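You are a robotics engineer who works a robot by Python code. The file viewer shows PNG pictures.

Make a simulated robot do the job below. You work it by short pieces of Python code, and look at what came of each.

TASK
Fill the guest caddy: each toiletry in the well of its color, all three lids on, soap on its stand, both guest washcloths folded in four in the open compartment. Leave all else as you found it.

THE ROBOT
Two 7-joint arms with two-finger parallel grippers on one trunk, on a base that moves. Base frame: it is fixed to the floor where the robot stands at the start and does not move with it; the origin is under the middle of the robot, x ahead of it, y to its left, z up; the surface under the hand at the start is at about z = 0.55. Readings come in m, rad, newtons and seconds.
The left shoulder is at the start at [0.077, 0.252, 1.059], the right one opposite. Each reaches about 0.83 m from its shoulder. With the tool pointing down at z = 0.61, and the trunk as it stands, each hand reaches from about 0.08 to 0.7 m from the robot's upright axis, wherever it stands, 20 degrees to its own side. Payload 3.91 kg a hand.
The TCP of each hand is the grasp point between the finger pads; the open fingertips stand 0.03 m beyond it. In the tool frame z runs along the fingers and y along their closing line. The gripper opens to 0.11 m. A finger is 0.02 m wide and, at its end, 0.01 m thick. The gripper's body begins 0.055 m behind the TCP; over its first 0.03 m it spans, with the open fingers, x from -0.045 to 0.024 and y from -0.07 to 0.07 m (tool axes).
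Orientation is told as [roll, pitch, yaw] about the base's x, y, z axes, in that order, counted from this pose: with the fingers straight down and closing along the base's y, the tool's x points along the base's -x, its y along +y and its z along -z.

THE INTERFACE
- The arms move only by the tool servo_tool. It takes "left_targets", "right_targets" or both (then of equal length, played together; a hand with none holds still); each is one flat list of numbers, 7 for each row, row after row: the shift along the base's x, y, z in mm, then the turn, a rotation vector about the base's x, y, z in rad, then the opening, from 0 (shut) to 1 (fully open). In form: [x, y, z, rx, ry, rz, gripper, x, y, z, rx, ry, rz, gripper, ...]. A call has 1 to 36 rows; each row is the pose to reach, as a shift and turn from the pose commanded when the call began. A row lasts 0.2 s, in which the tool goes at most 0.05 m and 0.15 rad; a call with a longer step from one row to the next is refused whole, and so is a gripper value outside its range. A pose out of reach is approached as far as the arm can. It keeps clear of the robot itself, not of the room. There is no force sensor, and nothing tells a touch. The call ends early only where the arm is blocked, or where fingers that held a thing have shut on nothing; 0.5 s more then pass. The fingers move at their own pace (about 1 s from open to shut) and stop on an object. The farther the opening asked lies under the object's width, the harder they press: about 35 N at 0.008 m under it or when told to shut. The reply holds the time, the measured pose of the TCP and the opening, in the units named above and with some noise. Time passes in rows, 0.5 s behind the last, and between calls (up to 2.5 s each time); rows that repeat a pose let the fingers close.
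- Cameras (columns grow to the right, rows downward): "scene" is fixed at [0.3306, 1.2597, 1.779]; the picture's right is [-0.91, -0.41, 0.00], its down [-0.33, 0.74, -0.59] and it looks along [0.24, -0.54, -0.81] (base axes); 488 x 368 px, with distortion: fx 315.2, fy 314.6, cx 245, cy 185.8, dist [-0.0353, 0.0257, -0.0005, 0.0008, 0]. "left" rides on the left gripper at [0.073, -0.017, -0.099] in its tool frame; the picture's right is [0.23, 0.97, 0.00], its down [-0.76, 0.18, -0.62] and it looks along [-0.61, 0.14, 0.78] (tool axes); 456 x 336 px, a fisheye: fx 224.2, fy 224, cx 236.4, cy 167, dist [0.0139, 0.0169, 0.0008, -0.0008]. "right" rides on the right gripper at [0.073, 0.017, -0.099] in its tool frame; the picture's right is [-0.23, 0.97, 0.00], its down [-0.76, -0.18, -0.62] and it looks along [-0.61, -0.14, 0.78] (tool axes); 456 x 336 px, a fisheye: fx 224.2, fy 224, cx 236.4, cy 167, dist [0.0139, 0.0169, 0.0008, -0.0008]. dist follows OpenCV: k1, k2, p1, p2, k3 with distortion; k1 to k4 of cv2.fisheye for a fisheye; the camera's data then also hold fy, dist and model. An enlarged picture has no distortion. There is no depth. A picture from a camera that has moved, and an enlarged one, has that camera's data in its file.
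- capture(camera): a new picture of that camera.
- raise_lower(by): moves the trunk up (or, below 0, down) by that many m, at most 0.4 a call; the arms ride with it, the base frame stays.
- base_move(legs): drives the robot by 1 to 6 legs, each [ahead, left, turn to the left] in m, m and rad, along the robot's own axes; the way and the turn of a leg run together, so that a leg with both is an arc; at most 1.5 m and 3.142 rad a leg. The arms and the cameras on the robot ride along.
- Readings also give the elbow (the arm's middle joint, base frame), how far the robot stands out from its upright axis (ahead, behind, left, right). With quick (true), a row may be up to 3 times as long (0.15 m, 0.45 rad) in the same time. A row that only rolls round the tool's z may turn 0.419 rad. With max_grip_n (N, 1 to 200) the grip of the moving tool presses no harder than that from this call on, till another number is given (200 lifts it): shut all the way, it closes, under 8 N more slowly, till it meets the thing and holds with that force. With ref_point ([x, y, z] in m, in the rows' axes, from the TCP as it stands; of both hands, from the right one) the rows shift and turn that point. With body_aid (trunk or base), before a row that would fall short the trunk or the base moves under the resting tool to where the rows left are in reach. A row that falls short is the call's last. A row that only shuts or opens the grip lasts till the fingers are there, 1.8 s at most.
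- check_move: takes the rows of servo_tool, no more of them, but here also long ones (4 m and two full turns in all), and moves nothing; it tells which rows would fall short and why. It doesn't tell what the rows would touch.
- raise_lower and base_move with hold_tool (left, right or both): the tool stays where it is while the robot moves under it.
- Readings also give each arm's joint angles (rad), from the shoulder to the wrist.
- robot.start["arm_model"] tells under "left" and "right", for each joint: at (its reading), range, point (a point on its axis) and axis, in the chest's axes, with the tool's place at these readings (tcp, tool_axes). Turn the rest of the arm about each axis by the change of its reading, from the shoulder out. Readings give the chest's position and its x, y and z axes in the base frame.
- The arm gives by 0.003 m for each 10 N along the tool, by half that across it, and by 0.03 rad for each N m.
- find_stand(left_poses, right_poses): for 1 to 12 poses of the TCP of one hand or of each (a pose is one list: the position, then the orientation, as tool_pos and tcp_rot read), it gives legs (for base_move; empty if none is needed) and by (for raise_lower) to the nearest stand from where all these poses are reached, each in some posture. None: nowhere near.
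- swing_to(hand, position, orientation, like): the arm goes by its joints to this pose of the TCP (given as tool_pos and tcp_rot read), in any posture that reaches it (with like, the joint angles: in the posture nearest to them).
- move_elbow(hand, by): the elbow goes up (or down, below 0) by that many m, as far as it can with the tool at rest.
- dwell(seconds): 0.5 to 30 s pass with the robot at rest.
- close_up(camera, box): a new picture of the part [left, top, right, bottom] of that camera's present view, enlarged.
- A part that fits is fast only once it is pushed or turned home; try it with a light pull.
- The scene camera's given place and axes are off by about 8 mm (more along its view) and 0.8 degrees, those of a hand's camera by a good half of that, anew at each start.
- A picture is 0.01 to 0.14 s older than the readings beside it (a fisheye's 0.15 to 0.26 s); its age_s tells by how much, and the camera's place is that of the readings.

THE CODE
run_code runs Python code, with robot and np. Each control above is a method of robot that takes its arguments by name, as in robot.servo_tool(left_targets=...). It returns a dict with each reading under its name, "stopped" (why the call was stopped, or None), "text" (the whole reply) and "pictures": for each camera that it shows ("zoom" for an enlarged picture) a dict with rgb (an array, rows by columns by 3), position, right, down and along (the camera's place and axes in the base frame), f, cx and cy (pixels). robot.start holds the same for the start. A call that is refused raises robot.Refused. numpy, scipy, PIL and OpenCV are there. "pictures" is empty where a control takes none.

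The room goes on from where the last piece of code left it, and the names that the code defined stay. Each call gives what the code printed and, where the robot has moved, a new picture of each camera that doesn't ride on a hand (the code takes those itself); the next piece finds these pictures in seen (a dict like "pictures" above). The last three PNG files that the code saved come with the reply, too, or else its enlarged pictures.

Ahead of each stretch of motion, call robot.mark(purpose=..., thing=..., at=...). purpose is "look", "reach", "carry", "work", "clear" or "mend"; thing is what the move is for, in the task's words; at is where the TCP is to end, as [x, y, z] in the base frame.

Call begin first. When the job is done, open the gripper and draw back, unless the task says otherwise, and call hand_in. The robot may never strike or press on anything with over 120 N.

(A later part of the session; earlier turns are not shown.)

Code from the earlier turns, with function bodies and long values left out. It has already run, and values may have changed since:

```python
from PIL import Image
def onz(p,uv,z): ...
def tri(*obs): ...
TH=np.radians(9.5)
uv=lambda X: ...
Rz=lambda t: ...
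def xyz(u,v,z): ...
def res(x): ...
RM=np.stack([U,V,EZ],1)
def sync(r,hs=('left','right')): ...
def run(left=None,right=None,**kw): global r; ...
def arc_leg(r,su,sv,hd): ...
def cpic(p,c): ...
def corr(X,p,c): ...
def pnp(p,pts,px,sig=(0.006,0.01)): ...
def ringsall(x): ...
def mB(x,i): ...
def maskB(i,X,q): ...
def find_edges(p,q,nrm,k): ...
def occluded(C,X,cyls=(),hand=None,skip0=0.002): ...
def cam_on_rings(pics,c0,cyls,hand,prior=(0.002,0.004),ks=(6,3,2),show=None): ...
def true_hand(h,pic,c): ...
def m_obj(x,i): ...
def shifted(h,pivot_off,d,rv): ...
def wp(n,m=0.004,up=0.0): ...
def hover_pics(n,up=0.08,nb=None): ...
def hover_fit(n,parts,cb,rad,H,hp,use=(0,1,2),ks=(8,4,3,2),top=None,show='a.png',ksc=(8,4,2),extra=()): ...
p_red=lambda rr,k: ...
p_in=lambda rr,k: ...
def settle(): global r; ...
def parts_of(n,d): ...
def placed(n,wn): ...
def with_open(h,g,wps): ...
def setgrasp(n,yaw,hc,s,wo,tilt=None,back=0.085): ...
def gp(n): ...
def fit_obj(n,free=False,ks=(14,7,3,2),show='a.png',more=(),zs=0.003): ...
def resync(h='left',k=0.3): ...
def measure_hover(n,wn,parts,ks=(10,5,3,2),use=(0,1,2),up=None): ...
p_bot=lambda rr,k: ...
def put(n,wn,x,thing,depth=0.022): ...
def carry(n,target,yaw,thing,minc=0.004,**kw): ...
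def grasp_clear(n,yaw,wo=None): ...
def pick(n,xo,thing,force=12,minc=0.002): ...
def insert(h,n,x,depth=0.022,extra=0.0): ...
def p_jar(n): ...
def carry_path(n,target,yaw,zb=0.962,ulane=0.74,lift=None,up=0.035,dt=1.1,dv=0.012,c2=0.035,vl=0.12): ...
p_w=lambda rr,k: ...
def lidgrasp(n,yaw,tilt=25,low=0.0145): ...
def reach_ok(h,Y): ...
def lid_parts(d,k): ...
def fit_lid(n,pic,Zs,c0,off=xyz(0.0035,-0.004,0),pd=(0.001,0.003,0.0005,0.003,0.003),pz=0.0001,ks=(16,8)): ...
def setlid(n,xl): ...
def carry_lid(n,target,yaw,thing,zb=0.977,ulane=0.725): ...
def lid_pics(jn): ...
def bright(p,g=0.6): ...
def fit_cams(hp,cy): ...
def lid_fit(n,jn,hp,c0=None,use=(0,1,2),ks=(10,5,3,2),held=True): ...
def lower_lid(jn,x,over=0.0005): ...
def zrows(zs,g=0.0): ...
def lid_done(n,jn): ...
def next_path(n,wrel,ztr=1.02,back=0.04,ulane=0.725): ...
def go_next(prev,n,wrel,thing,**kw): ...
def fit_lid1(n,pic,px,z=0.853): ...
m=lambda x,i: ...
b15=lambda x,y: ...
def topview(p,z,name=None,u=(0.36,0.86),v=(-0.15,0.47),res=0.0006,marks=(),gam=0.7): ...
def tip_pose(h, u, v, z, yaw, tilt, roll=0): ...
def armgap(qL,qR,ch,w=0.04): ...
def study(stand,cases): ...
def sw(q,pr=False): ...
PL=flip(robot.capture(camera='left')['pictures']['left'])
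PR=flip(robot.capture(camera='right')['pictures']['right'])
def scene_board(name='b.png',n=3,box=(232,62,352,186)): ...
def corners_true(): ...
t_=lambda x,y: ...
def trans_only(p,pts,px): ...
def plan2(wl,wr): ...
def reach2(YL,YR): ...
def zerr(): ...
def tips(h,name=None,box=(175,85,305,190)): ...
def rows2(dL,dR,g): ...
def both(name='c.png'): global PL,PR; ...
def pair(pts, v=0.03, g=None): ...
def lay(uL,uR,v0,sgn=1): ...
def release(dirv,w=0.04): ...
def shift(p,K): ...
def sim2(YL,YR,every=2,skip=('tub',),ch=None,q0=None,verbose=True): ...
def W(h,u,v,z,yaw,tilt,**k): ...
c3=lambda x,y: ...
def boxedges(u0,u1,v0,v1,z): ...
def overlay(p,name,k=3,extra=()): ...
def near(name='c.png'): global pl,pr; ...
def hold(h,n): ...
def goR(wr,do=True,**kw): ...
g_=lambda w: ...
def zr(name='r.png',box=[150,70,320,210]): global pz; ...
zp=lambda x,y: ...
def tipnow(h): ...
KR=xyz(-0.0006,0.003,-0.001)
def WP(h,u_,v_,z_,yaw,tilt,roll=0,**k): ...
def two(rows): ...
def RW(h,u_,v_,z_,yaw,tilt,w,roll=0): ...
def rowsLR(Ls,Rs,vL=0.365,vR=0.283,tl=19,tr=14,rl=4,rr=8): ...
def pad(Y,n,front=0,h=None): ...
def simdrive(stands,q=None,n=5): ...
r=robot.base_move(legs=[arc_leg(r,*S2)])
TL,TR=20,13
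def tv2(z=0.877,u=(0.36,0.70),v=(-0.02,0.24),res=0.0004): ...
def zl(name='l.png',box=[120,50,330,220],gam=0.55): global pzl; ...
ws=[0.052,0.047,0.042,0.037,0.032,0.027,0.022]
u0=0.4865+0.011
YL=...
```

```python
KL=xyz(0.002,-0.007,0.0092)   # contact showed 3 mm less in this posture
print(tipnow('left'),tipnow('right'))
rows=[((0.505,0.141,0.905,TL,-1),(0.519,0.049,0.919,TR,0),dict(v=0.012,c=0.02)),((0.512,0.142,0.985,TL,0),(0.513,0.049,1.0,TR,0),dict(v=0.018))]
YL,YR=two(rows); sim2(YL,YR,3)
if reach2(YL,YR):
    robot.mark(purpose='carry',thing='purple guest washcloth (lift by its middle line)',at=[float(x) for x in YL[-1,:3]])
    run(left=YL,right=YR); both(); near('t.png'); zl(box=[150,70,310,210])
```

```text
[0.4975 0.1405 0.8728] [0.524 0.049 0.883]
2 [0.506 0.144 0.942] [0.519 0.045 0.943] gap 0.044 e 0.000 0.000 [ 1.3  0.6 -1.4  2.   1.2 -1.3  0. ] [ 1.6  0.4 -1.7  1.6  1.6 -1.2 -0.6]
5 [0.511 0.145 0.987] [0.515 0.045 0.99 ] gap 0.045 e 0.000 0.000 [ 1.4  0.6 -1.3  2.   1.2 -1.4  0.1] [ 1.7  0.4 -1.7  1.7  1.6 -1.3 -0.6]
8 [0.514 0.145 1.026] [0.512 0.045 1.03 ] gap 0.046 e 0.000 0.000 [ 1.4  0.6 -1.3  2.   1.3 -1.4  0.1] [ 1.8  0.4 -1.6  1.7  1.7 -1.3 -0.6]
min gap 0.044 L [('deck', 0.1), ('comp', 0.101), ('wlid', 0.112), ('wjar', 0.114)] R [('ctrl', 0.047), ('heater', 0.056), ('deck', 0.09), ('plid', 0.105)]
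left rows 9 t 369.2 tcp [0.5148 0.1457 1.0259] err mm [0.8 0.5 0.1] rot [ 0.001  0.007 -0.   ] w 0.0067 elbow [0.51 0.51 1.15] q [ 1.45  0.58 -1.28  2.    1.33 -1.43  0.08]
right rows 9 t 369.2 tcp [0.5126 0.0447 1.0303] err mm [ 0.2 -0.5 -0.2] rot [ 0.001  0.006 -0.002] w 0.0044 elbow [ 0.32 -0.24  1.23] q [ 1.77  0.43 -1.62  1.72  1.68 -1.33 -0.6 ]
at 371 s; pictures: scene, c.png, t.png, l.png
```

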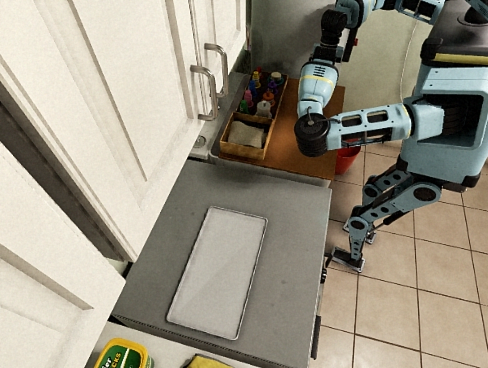

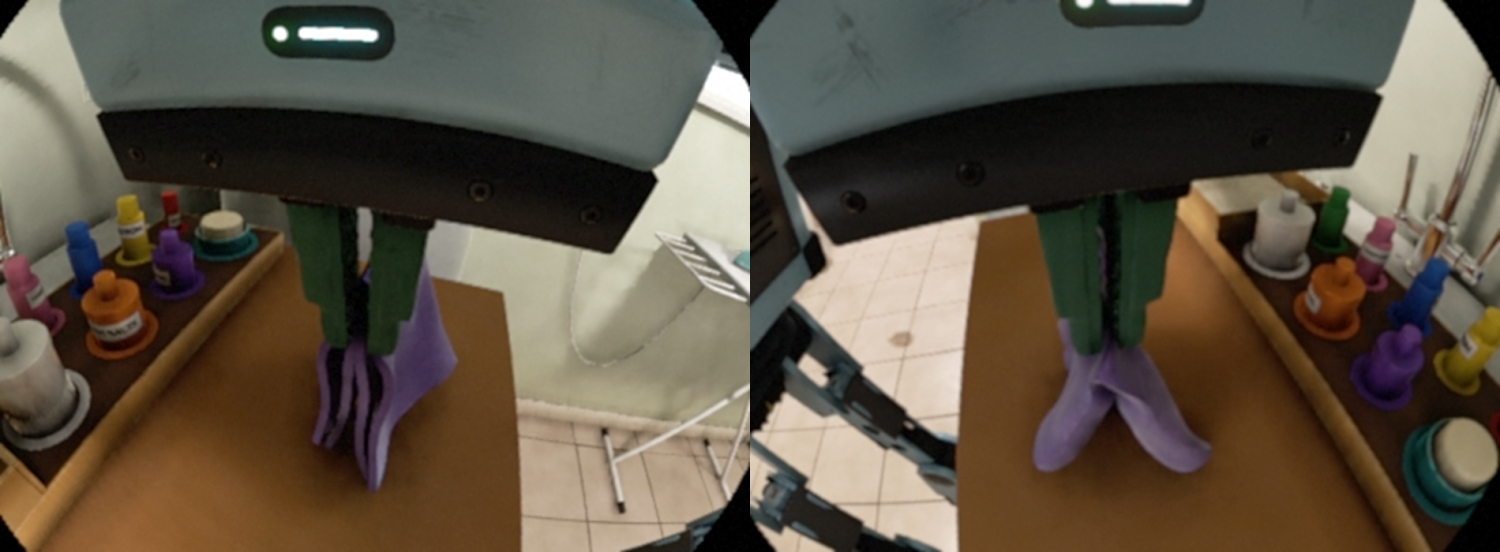

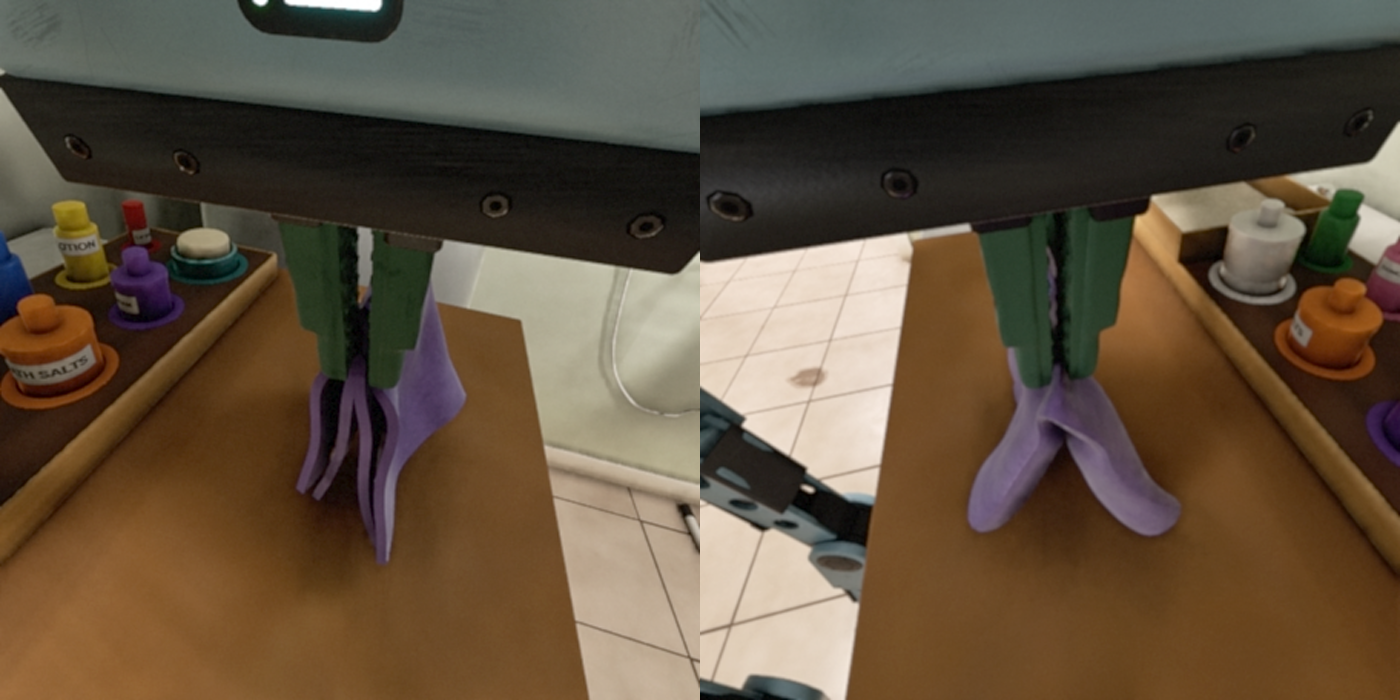

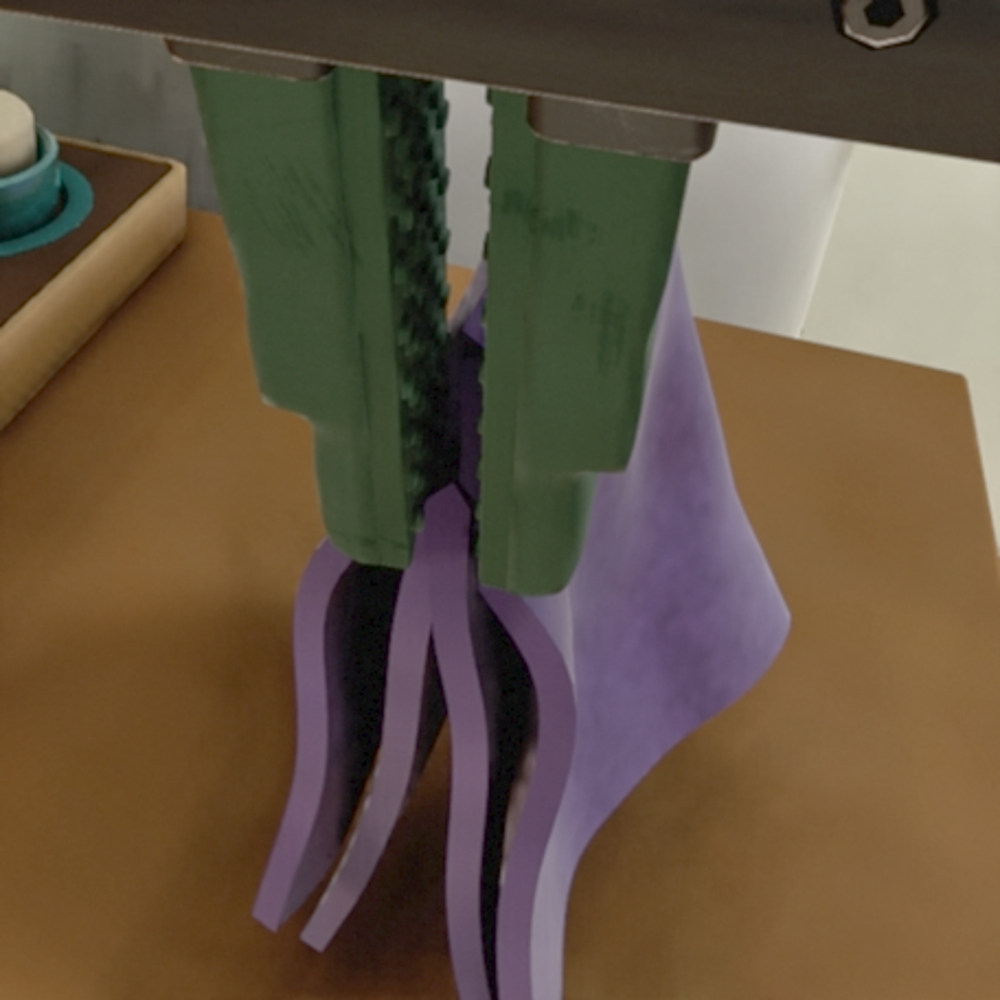

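```python
S3=(0.175,0.257,-3.1); x,y,h=r['robot x, y, heading']; Sn=(*uv(np.array([x,y,0]))[:2],np.degrees(h-TH)); dh=Sn[2]-S3[2]
def back(u_,v_):
    d=Rz(np.radians(dh))[:2,:2]@np.array([u_-S3[0],v_-S3[1]]); return Sn[0]+d[0],Sn[1]+d[1]
Lb,Rb=back(0.595,0.375),back(0.595,0.282); print(Lb,Rb,dh)
YL,YR=plan2([WP('left',*Lb,0.99,-90+dh,TL,0,v=0.018)],[WP('right',*Rb,1.005,90+dh,TR,0,v=0.018)])
q=sim2(YL,YR,3); print(reach2(YL,YR)); simdrive([Sn,S3],q); simdrive([Sn,(0.125,0.25,-8),S3],q,3)
```

```text
(np.float64(0.5409791830650604), np.float64(0.21922265489905984)) (np.float64(0.5183581977383104), np.float64(0.12901572044916865)) -14.077634454753033
2 [0.53  0.184 1.028] [0.514 0.085 1.033] gap 0.045 e 0.000 0.000 [ 1.4  0.7 -1.3  2.   1.4 -1.4 -0.1] [ 1.8  0.3 -1.6  1.7  1.6 -1.3 -0.4]
5 [0.545 0.222 1.031] [0.516 0.125 1.035] gap 0.047 e 0.000 0.000 [ 1.4  0.8 -1.2  2.   1.5 -1.4 -0.4] [ 1.8  0.2 -1.6  1.7  1.6 -1.3 -0.2]
min gap 0.045 L [('comp', 0.123), ('wlid', 0.135), ('cab', 0.137), ('deck', 0.139)] R [('ctrl', 0.049), ('heater', 0.06), ('deck', 0.164), ('plid', 0.171)]
True
[  0.105   0.207 -17.178] [[('comp', 0.107), ('wlid', 0.119)], [('heater', 0.069), ('ctrl', 0.082)]] [ 0.353 -0.186  1.24 ]
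[  0.122   0.219 -13.658] [[('comp', 0.092), ('wlid', 0.114)], [('heater', 0.057), ('ctrl', 0.107)]] [ 0.394 -0.158  1.24 ]
[  0.14    0.232 -10.139] [[('comp', 0.082), ('cab', 0.114)], [('heater', 0.052), ('comp', 0.101)]] [ 0.434 -0.128  1.24 ]
[ 0.157  0.244 -6.619] [[('comp', 0.074), ('cab', 0.112)], [('heater', 0.056), ('comp', 0.084)]] [ 0.473 -0.097  1.24 ]
[ 0.175  0.257 -3.1  ] [[('comp', 0.068), ('cab', 0.106)], [('heater', 0.068), ('comp', 0.075)]] [ 0.511 -0.064  1.24 ]
[  0.105   0.207 -17.178] [[('comp', 0.107), ('wlid', 0.119)], [('heater', 0.069), ('ctrl', 0.082)]] [ 0.353 -0.186  1.24 ]
[  0.115   0.228 -12.589] [[('comp', 0.099), ('deck', 0.123)], [('heater', 0.067), ('ctrl', 0.121)]] [ 0.393 -0.144  1.24 ]
[ 0.125  0.25  -8.   ] [[('comp', 0.094), ('cab', 0.13)], [('heater', 0.076), ('comp', 0.108)]] [ 0.432 -0.099  1.24 ]
[ 0.125  0.25  -8.   ] [[('comp', 0.094), ('cab', 0.13)], [('heater', 0.076), ('comp', 0.108)]] [ 0.432 -0.099  1.24 ]
[ 0.15   0.254 -5.55 ] [[('comp', 0.079), ('cab', 0.118)], [('heater', 0.07), ('comp', 0.089)]] [ 0.472 -0.082  1.24 ]
[ 0.175  0.257 -3.1  ] [[('comp', 0.068), ('cab', 0.106)], [('heater', 0.068), ('comp', 0.075)]] [ 0.511 -0.064  1.24 ]
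at 371 s; pictures: scene
```

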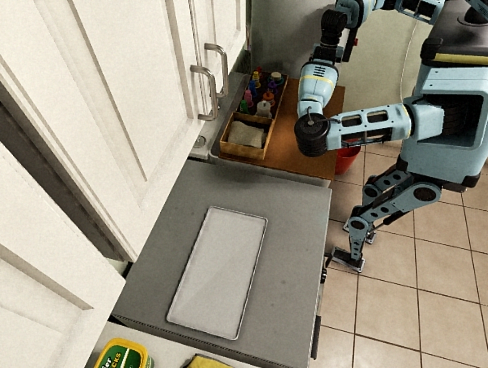

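```python
robot.mark(purpose='carry',thing='purple guest washcloth to the open compartment',at=[float(x) for x in tip_pose('left',0.782,0.375,0.918,-90,TL)[0]])
run(left=YL,right=YR)
r=robot.base_move(legs=[arc_leg(r,*S3)]); print(r['stopped']); settle(); sync(r)
x,y,h=r['robot x, y, heading']; print(uv(np.array([x,y,0])),np.degrees(h-TH)); print(tipnow('left'),tipnow('right'),r['left_gripper_width'],r['right_gripper_width'])
both(); overlay(shift(PL,KL),'l.png'); overlay(shift(PR,KR),'r.png'); PS=scene_board('b.png')
```

```text
left rows 6 t 372.5 tcp [0.546  0.2219 1.0308] err mm [ 0.5 -0.3 -0. ] rot [-0.002  0.002 -0.003] w 0.0064 elbow [0.49 0.58 1.16] q [ 1.42  0.79 -1.22  1.99  1.51 -1.43 -0.38]
right rows 6 t 372.5 tcp [0.5162 0.1249 1.0351] err mm [ 0.1 -0.6 -0.4] rot [ 0.002 -0.     0.   ] w 0.0044 elbow [ 0.35 -0.18  1.24] q [ 1.79  0.24 -1.64  1.69  1.61 -1.28 -0.18]
None
[0.1737 0.2612 0.    ] -2.853689576482451
[0.5967 0.3773 0.99  ] [0.5948 0.2836 1.0049] 0.0064 0.0044
at 377 s; pictures: scene, l.png, r.png, b.png
```

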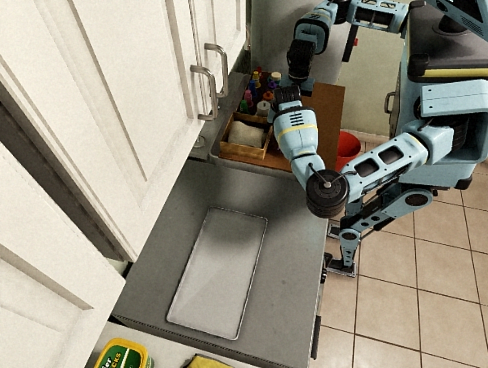

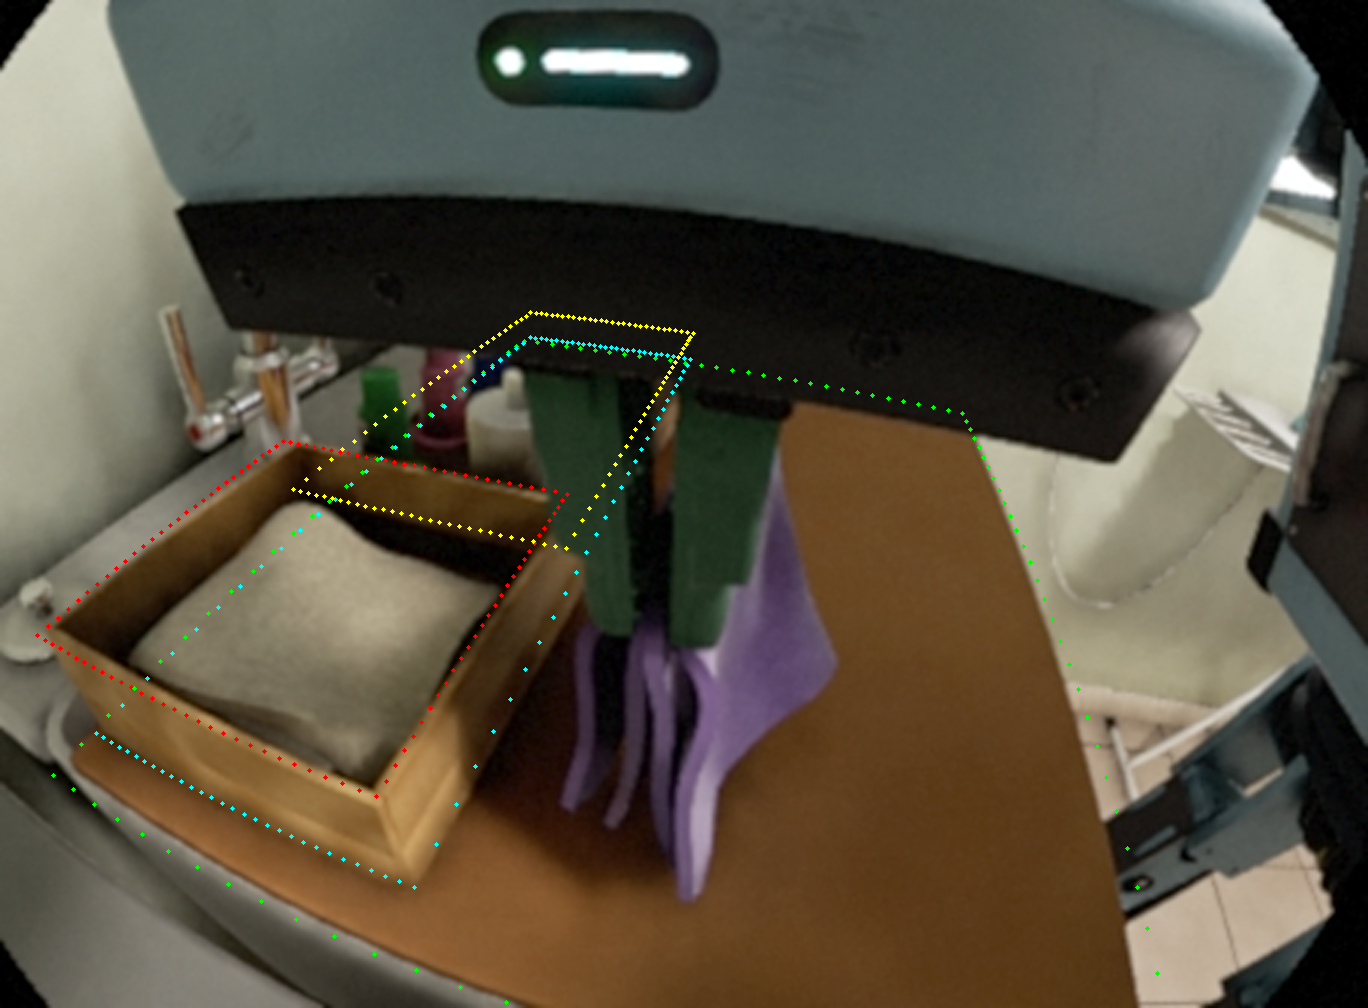

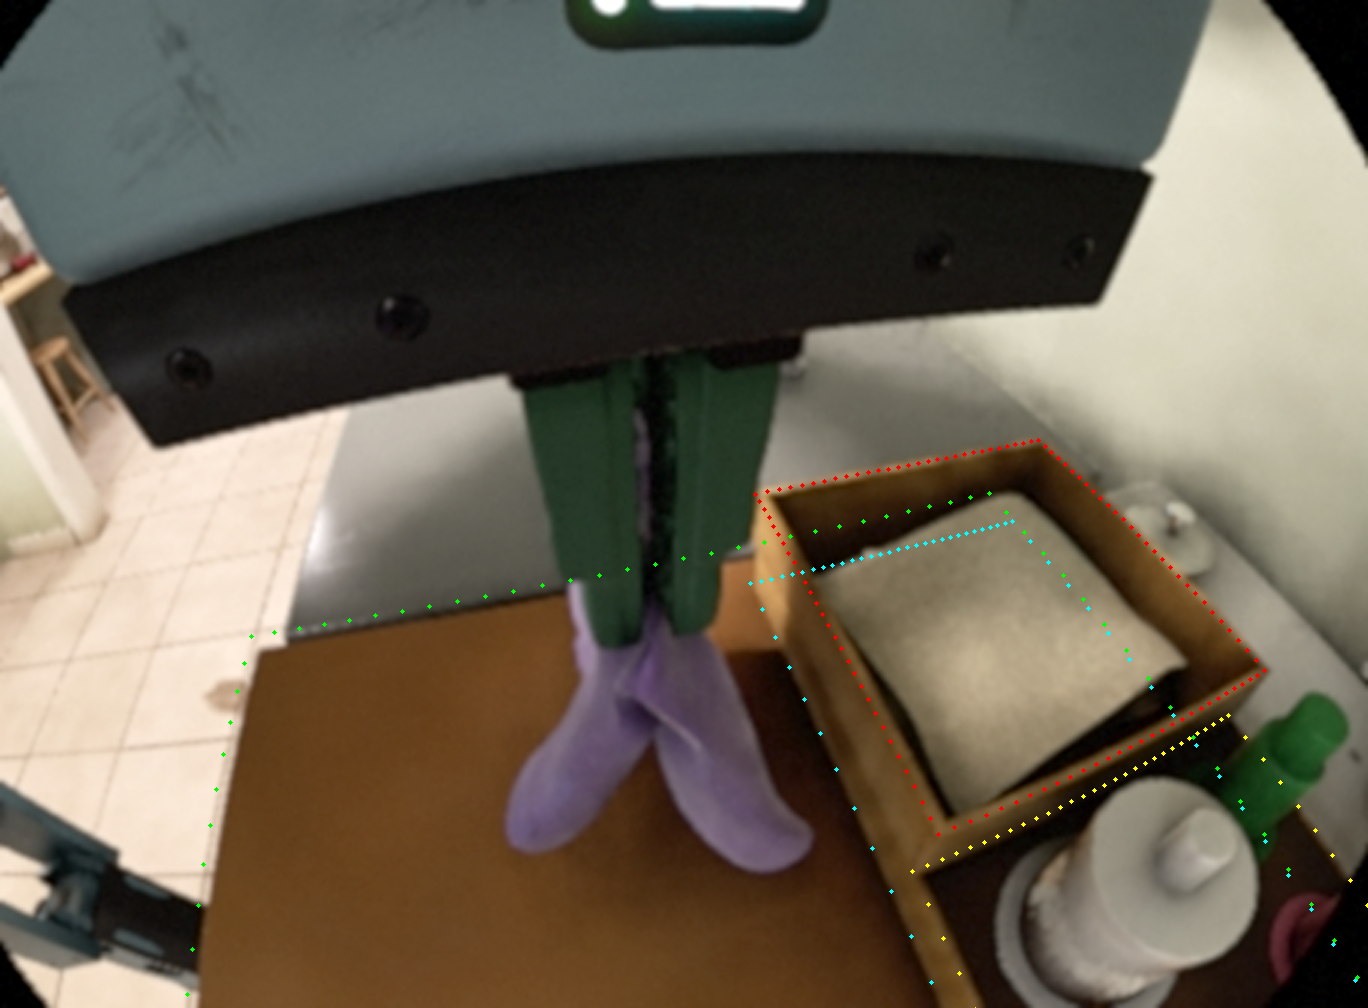

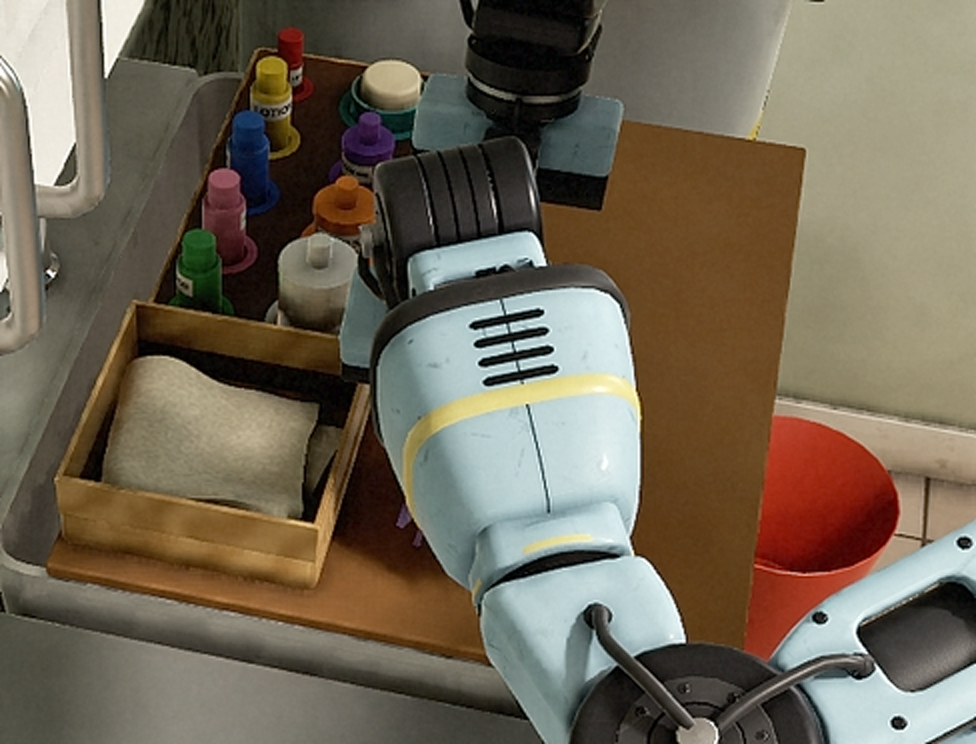

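```python
cl,e=trans_only(PL,[xyz(0.833,0.238,0.928),xyz(0.833,0.409,0.928),xyz(0.665,0.409,0.928),xyz(0.665,0.409,0.870)],[c3(290,441),c3(44,628),c3(380,796),c3(412,880)]); print('L',(-cl[:3]@RM).round(4),cl[3:].round(4),e)
cr,e=trans_only(PR,[xyz(0.665,0.238,0.928),xyz(0.833,0.238,0.928),xyz(0.833,0.409,0.928),xyz(0.665,0.409,0.928),xyz(0.665,0.238,0.897)],[c3(946,838),c3(1270,671),c3(1042,440),c3(760,490),c3(924,875)]); print('R',(-cr[:3]@RM).round(4),cr[3:].round(4),e)
print('old',KL@RM,KR@RM)
A,B=cpic(PL,cl),cpic(PR,cr)
for nm,p in (('outer far',(570,808)),('inner far',(612,826)),('inner near',(672,860)),('outer near',(690,897))): print(nm,[uv(onz(A,c3(*p),z)).round(3).tolist() for z in (0.88,0.895,0.91)])
for nm,p in (('near leg',(530,850)),('far leg',(770,870))): print(nm,[uv(onz(B,c3(*p),z)).round(3).tolist() for z in (0.89,0.905)])
for nm,pa,pb in (('cream far right',(300,503),(1187,665)),('cream centre corner',(130,660),(1010,493)),('cream near left',(360,770),(820,582))):
    X,e=tri((A,c3(*pa)),(B,c3(*pb))); print(nm,uv(X).round(3),e)
```

```text
L [ 0.0031 -0.0095  0.0073] [-0.0009  0.0027  0.0043] [-1.1 -0.1 -0.1  1.3 -0.4 -1.5  1.2  0.6]
R [0.0009 0.0003 0.001 ] [-0.0006 -0.001  -0.0013] [ 0.5 -0.3  0.7 -0.1  0.5 -0.2 -0.1  1.1 -1.2 -0.3]
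old [ 0.002  -0.007   0.0092] [-0.0006  0.003  -0.001 ]
outer far [[0.622, 0.367, 0.88], [0.619, 0.376, 0.895], [0.616, 0.385, 0.91]]
inner far [[0.605, 0.37, 0.88], [0.604, 0.378, 0.895], [0.602, 0.387, 0.91]]
inner near [[0.582, 0.378, 0.88], [0.582, 0.386, 0.895], [0.582, 0.394, 0.91]]
outer near [[0.573, 0.39, 0.88], [0.574, 0.397, 0.895], [0.574, 0.405, 0.91]]
near leg [[0.541, 0.286, 0.89], [0.544, 0.279, 0.905]]
far leg [[0.619, 0.259, 0.89], [0.617, 0.254, 0.905]]
cream far right [0.809 0.264 0.911] [0.0031, 0.0031]
cream centre corner [0.801 0.392 0.911] [0.0005, 0.0005]
cream near left [0.692 0.385 0.89 ] [0.0036, 0.0036]
at 377 s; pictures: none, as the robot has not moved
```

```python
KL=xyz(0.003,-0.009,0.008); KR=xyz(0.0005,0.001,0.0005); print(tipnow('left'),tipnow('right'))
rows=[((0.675,0.376,0.993,TL,2),(0.675,0.2825,1.008,TR,3),dict(v=0.02,c=0.03)),
      ((0.745,0.376,0.953,TL,4),(0.746,0.2825,0.967,14,7),dict(v=0.018,c=0.02)),
      ((0.780,0.376,0.932,TL,4),(0.783,0.2825,0.945,14,9),dict(v=0.012,c=0.01))]
YL,YR=two(rows); sim2(YL,YR,3); print(reach2(YL,YR))
Y3=rowsLR([(0.79,0.926,0),(0.795,0.94,0.02),(0.795,0.96,0.02)],[(0.795,0.938,0),(0.802,0.93,0),(0.802,0.927,0)],0.376,0.2825,TL,14,4,9)
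print(reach2(np.vstack([YL,Y3[0]]),np.vstack([YR,Y3[1]]))); sim2(np.vstack([YL,Y3[0]]),np.vstack([YR,Y3[1]]),30);
```

```text
[0.5957 0.3793 0.9912] [0.5937 0.2856 1.0034]
2 [0.645 0.379 1.032] [0.641 0.278 1.038] gap 0.047 e 0.000 0.000 [ 1.5  0.7 -1.2  1.8  1.5 -1.4 -0.5] [ 1.8  0.2 -1.6  1.5  1.6 -1.3 -0.3]
5 [0.698 0.377 1.02 ] [0.696 0.277 1.027] gap 0.047 e 0.000 0.000 [ 1.5  0.6 -1.2  1.6  1.5 -1.4 -0.6] [ 1.8  0.1 -1.6  1.3  1.6 -1.3 -0.5]
8 [0.743 0.377 0.995] [0.74  0.276 1.   ] gap 0.048 e 0.000 0.000 [ 1.5  0.6 -1.2  1.4  1.5 -1.4 -0.8] [ 1.7  0.1 -1.6  1.1  1.6 -1.2 -0.6]
11 [0.775 0.377 0.975] [0.773 0.276 0.981] gap 0.048 e 0.000 0.000 [ 1.5  0.5 -1.2  1.2  1.5 -1.3 -0.9] [ 1.7 -0.  -1.6  0.8  1.6 -1.2 -0.8]
12 [0.781 0.377 0.972] [0.779 0.276 0.977] gap 0.048 e 0.000 0.000 [ 1.5  0.4 -1.2  1.1  1.5 -1.3 -0.9] [ 1.7 -0.  -1.6  0.8  1.6 -1.2 -0.8]
min gap 0.046 L [('comp', 0.021), ('cab', 0.058), ('spout', 0.092), ('washer', 0.121)] R [('comp', 0.036), ('green', 0.051), ('wlid', 0.053), ('deck', 0.053)]
True
True
15 [0.796 0.377 1.   ] [0.798 0.276 0.959] gap 0.049 e 0.000 0.000 [ 1.5  0.4 -1.2  1.1  1.5 -1.4 -1. ] [ 1.6 -0.2 -1.6  0.5  1.6 -1.2 -1. ]
min gap 0.046 L [('comp', 0.015), ('cab', 0.046), ('spout', 0.084), ('washer', 0.117)] R [('comp', 0.016), ('wlid', 0.039), ('spout', 0.041), ('green', 0.041)]
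at 377 s; pictures: scene
```

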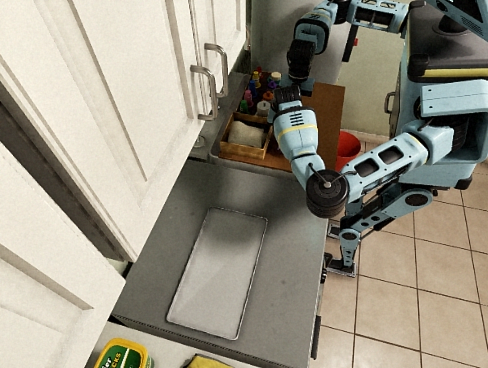

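```python
robot.mark(purpose='carry',thing='purple guest washcloth into the open compartment',at=[float(x) for x in YL[-1,:3]])
run(left=YL,right=YR); both(); near('t.png')
A,B=shift(PL,KL),shift(PR,KR)
a=topview(A,0.90,u=(0.64,0.86),v=(0.21,0.43),res=0.00033,gam=0.5); b2=topview(B,0.90,u=(0.64,0.86),v=(0.21,0.43),res=0.00033,gam=0.5); Image.fromarray(np.hstack([a,b2])).save('b.png')
```

```text
left rows 13 t 379.7 tcp [0.7804 0.377  0.9717] err mm [-0.6 -0.3  0.2] rot [-0.001  0.    -0.001] w 0.0064 elbow [0.51 0.61 1.15] q [ 1.46  0.45 -1.25  1.14  1.47 -1.33 -0.92]
right rows 13 t 379.7 tcp [0.7784 0.2766 0.9763] err mm [-0.5  0.4 -0.4] rot [-0.005 -0.003  0.004] w 0.0044 elbow [0.51 0.04 1.2 ] q [ 1.66 -0.05 -1.61  0.78  1.56 -1.18 -0.82]
at 381 s; pictures: scene, c.png, t.png, b.png
```

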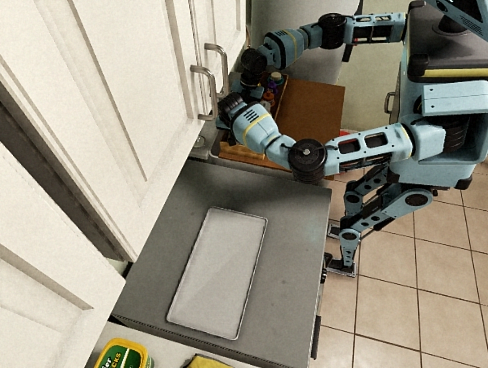

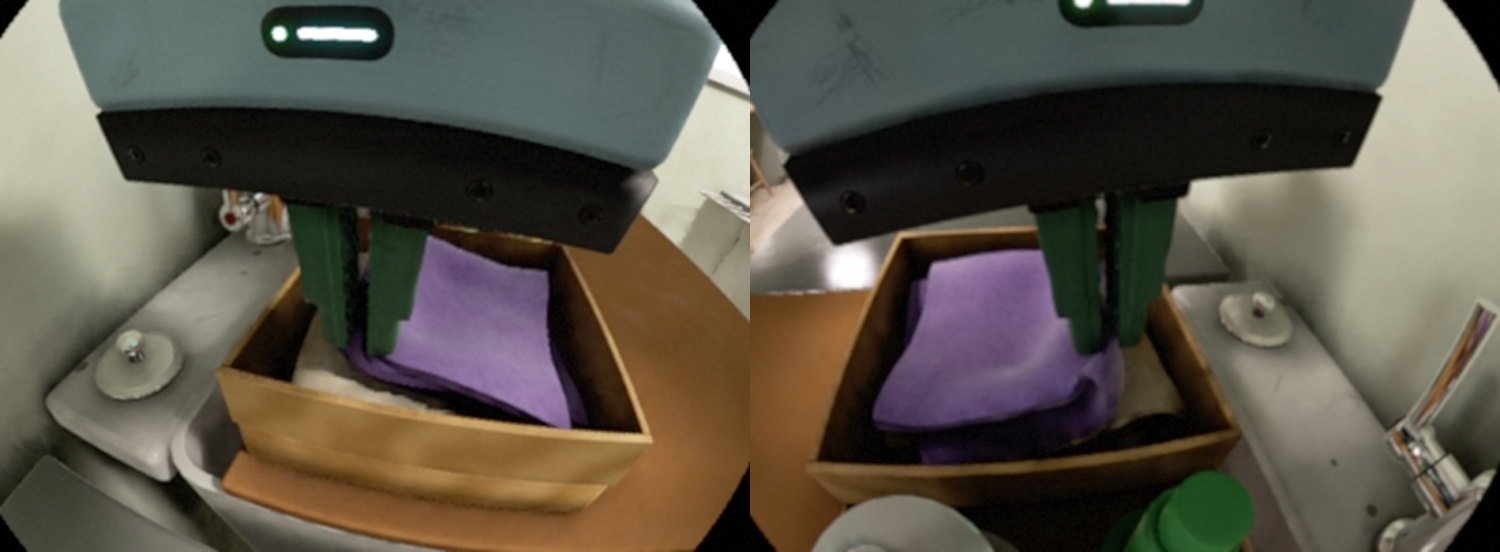

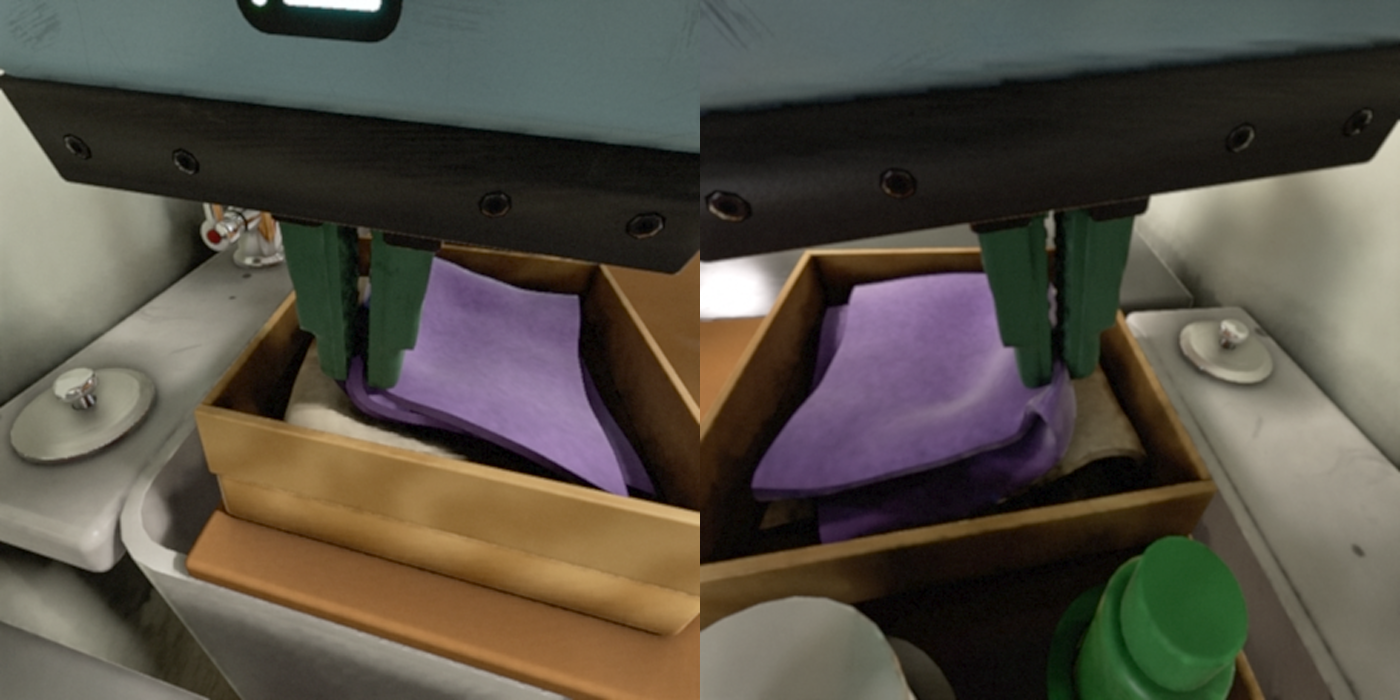

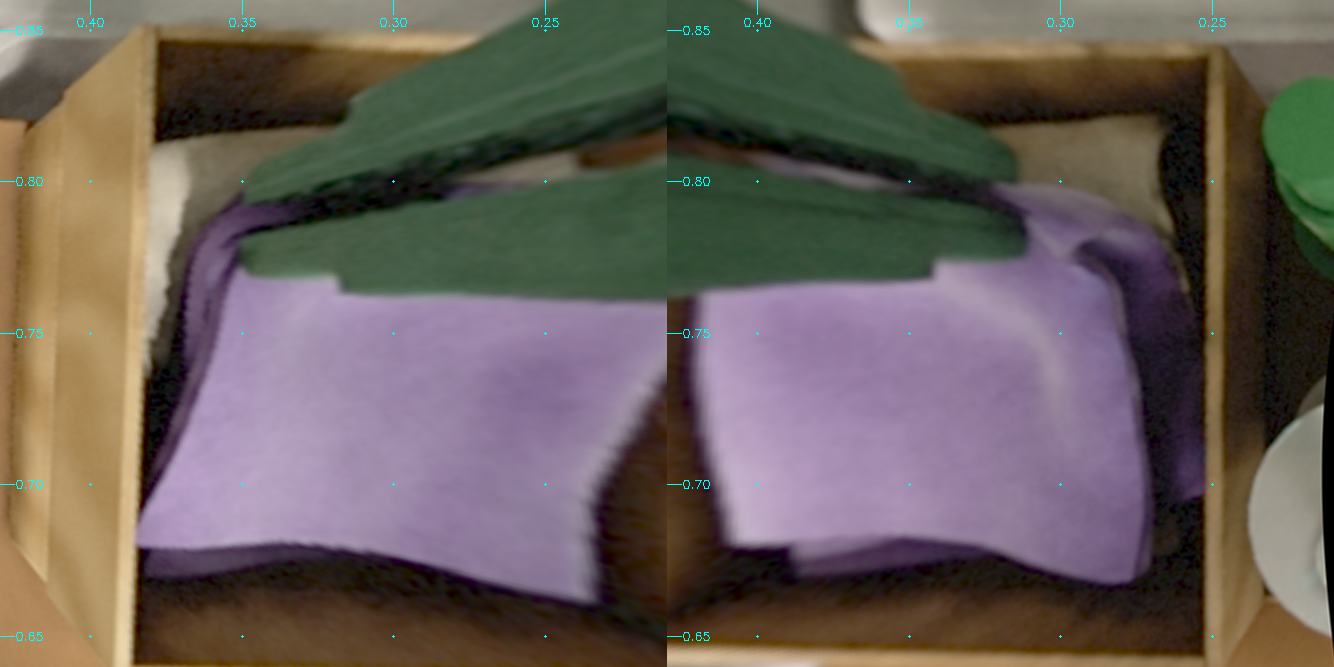

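```python
Ls=[(0.784,0.926,0),(0.787,0.920,0),(0.788,0.918,0),(0.788,0.918,0.024),(0.793,0.921,0.024),(0.799,0.928,0.024),(0.805,0.938,0.024),(0.807,0.950,0.024),(0.805,0.960,0.024)]
Rs=[(0.787,0.940,0),(0.790,0.935,0),(0.792,0.933,0),(0.792,0.933,0),(0.795,0.930,0),(0.799,0.926,0),(0.802,0.922,0),(0.804,0.919,0),(0.804,0.918,0)]
YL,YR=rowsLR(Ls,Rs,0.376,0.2825,TL,14,4,10); sim2(YL,YR,3)
if reach2(YL,YR):
    robot.mark(purpose='work',thing='purple guest washcloth (lay the fold flat in the compartment)',at=[float(x) for x in YR[-1,:3]])
    run(left=YL,right=YR); print(zerr()); both(); near('t.png')
```

```text
2 [0.789 0.377 0.958] [0.787 0.276 0.965] gap 0.048 e 0.000 0.000 [ 1.5  0.4 -1.3  1.1  1.5 -1.3 -1. ] [ 1.6 -0.1 -1.6  0.7  1.6 -1.1 -0.9]
5 [0.8   0.377 0.968] [0.794 0.276 0.958] gap 0.048 e 0.000 0.000 [ 1.5  0.4 -1.2  1.   1.5 -1.3 -1. ] [ 1.6 -0.1 -1.6  0.6  1.6 -1.1 -0.9]
8 [0.806 0.377 1.   ] [0.799 0.276 0.95 ] gap 0.050 e 0.000 0.000 [ 1.5  0.4 -1.2  1.   1.5 -1.4 -1. ] [ 1.6 -0.2 -1.6  0.5  1.6 -1.1 -1. ]
min gap 0.048 L [('comp', 0.005), ('cab', 0.043), ('spout', 0.079), ('washer', 0.111)] R [('comp', 0.014), ('wlid', 0.031), ('green', 0.033), ('wjar', 0.036)]
left rows 9 t 387.7 tcp [0.8062 0.3774 0.9996] err mm [0.2 0.1 0.1] rot [-0.001  0.002 -0.   ] w 0.0244 elbow [0.52 0.59 1.17] q [ 1.52  0.38 -1.22  0.98  1.48 -1.39 -1.  ]
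right rows 9 t 387.7 tcp [0.7993 0.2759 0.9496] err mm [-0.2 -0.4  0. ] rot [-0.002  0.001  0.003] w 0.0044 elbow [0.5  0.08 1.18] q [ 1.6  -0.17 -1.58  0.5   1.57 -1.14 -1.  ]
{'left': 0.1, 'right': 0.0}
at 388 s; pictures: scene, c.png, t.png
```

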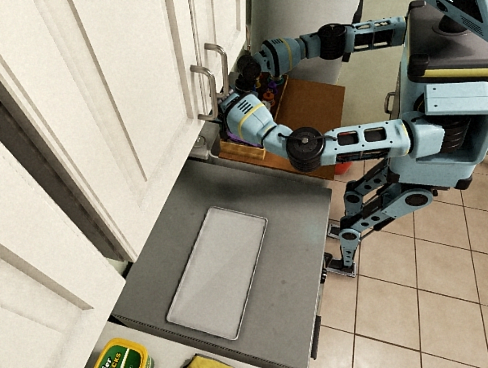

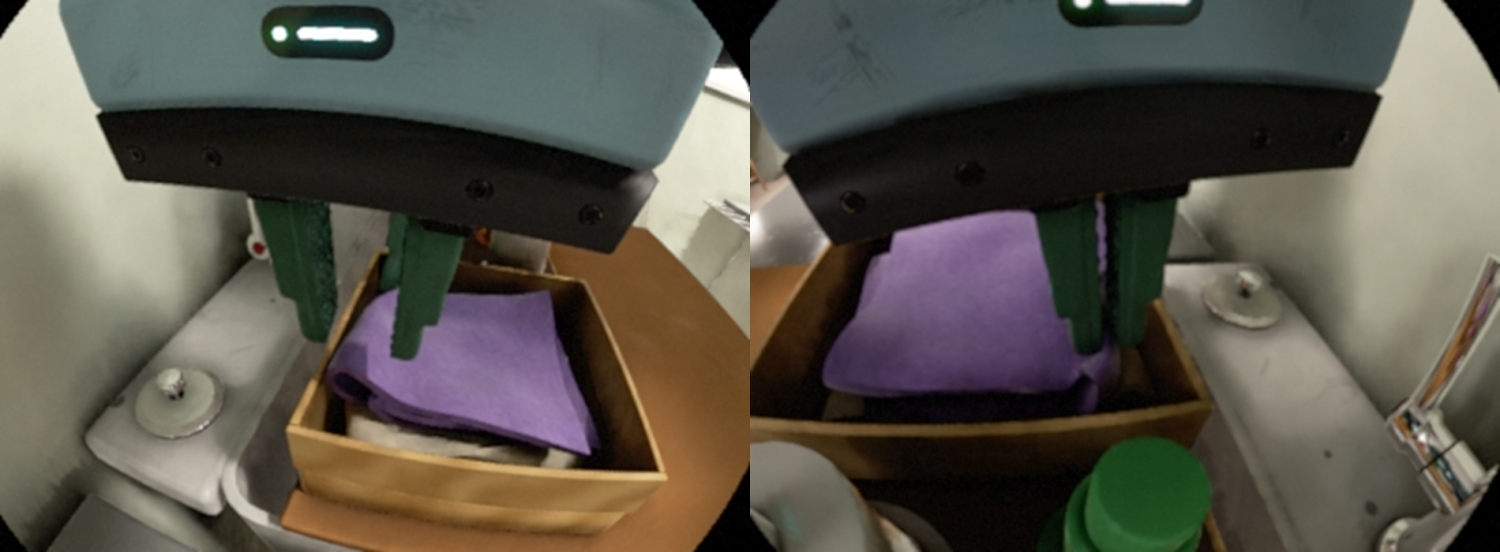

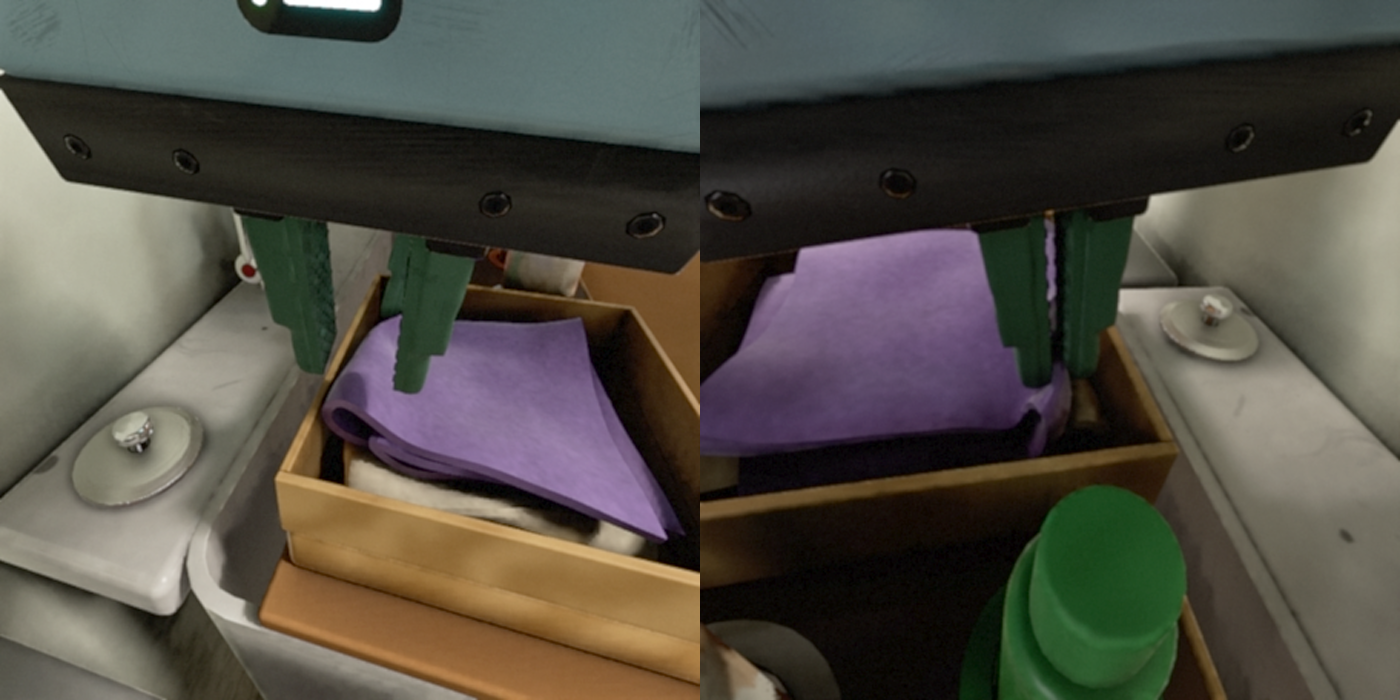

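```python
Ls=[(0.805,0.960,0.024),(0.80,0.965,0.024),(0.792,0.970,0.024),(0.783,0.975,0.024),(0.775,0.978,0.024),(0.77,0.98,0.024)]
Rs=[(0.804,0.918,0.016),(0.805,0.924,0.016),(0.806,0.936,0.016),(0.803,0.952,0.016),(0.79,0.970,0.016),(0.775,0.98,0.016)]
YL,YR=rowsLR(Ls,Rs,0.376,0.2825,TL,14,4,10); sim2(YL,YR,3)
if reach2(YL,YR):
    robot.mark(purpose='clear',thing='purple guest washcloth (let go)',at=[float(x) for x in YR[-1,:3]])
    run(left=YL,right=YR); settle(); both(); near('t.png')
    A,B=shift(PL,KL),shift(PR,KR)
    a=topview(A,0.91,u=(0.64,0.86),v=(0.21,0.43),res=0.00033,gam=0.5); b2=topview(B,0.91,u=(0.64,0.86),v=(0.21,0.43),res=0.00033,gam=0.5); Image.fromarray(np.hstack([a,b2])).save('b.png')
```

```text
2 [0.793 0.377 1.01 ] [0.801 0.276 0.968] gap 0.050 e 0.000 0.000 [ 1.5  0.4 -1.2  1.1  1.5 -1.4 -0.9] [ 1.6 -0.2 -1.6  0.5  1.6 -1.2 -1. ]
5 [0.771 0.377 1.02 ] [0.77  0.276 1.012] gap 0.048 e 0.000 0.000 [ 1.5  0.5 -1.2  1.2  1.5 -1.4 -0.9] [ 1.7  0.  -1.6  0.9  1.5 -1.2 -0.7]
min gap 0.048 L [('comp', 0.03), ('cab', 0.038), ('spout', 0.08), ('deck', 0.139)] R [('comp', 0.005), ('wlid', 0.031), ('green', 0.033), ('wjar', 0.036)]
left rows 6 t 394.2 tcp [0.7707 0.3768 1.0191] err mm [-0.4 -0.5 -0.4] rot [-0.001  0.001 -0.   ] w 0.0244 elbow [0.51 0.63 1.17] q [ 1.51  0.48 -1.21  1.24  1.48 -1.42 -0.85]
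right rows 6 t 394.2 tcp [0.77   0.2754 1.0118] err mm [-0.4 -0.9  0.2] rot [-0.001 -0.002  0.002] w 0.0163 elbow [0.52 0.02 1.22] q [ 1.73  0.01 -1.62  0.92  1.58 -1.19 -0.74]
at 395 s; pictures: scene, c.png, t.png, b.png
```

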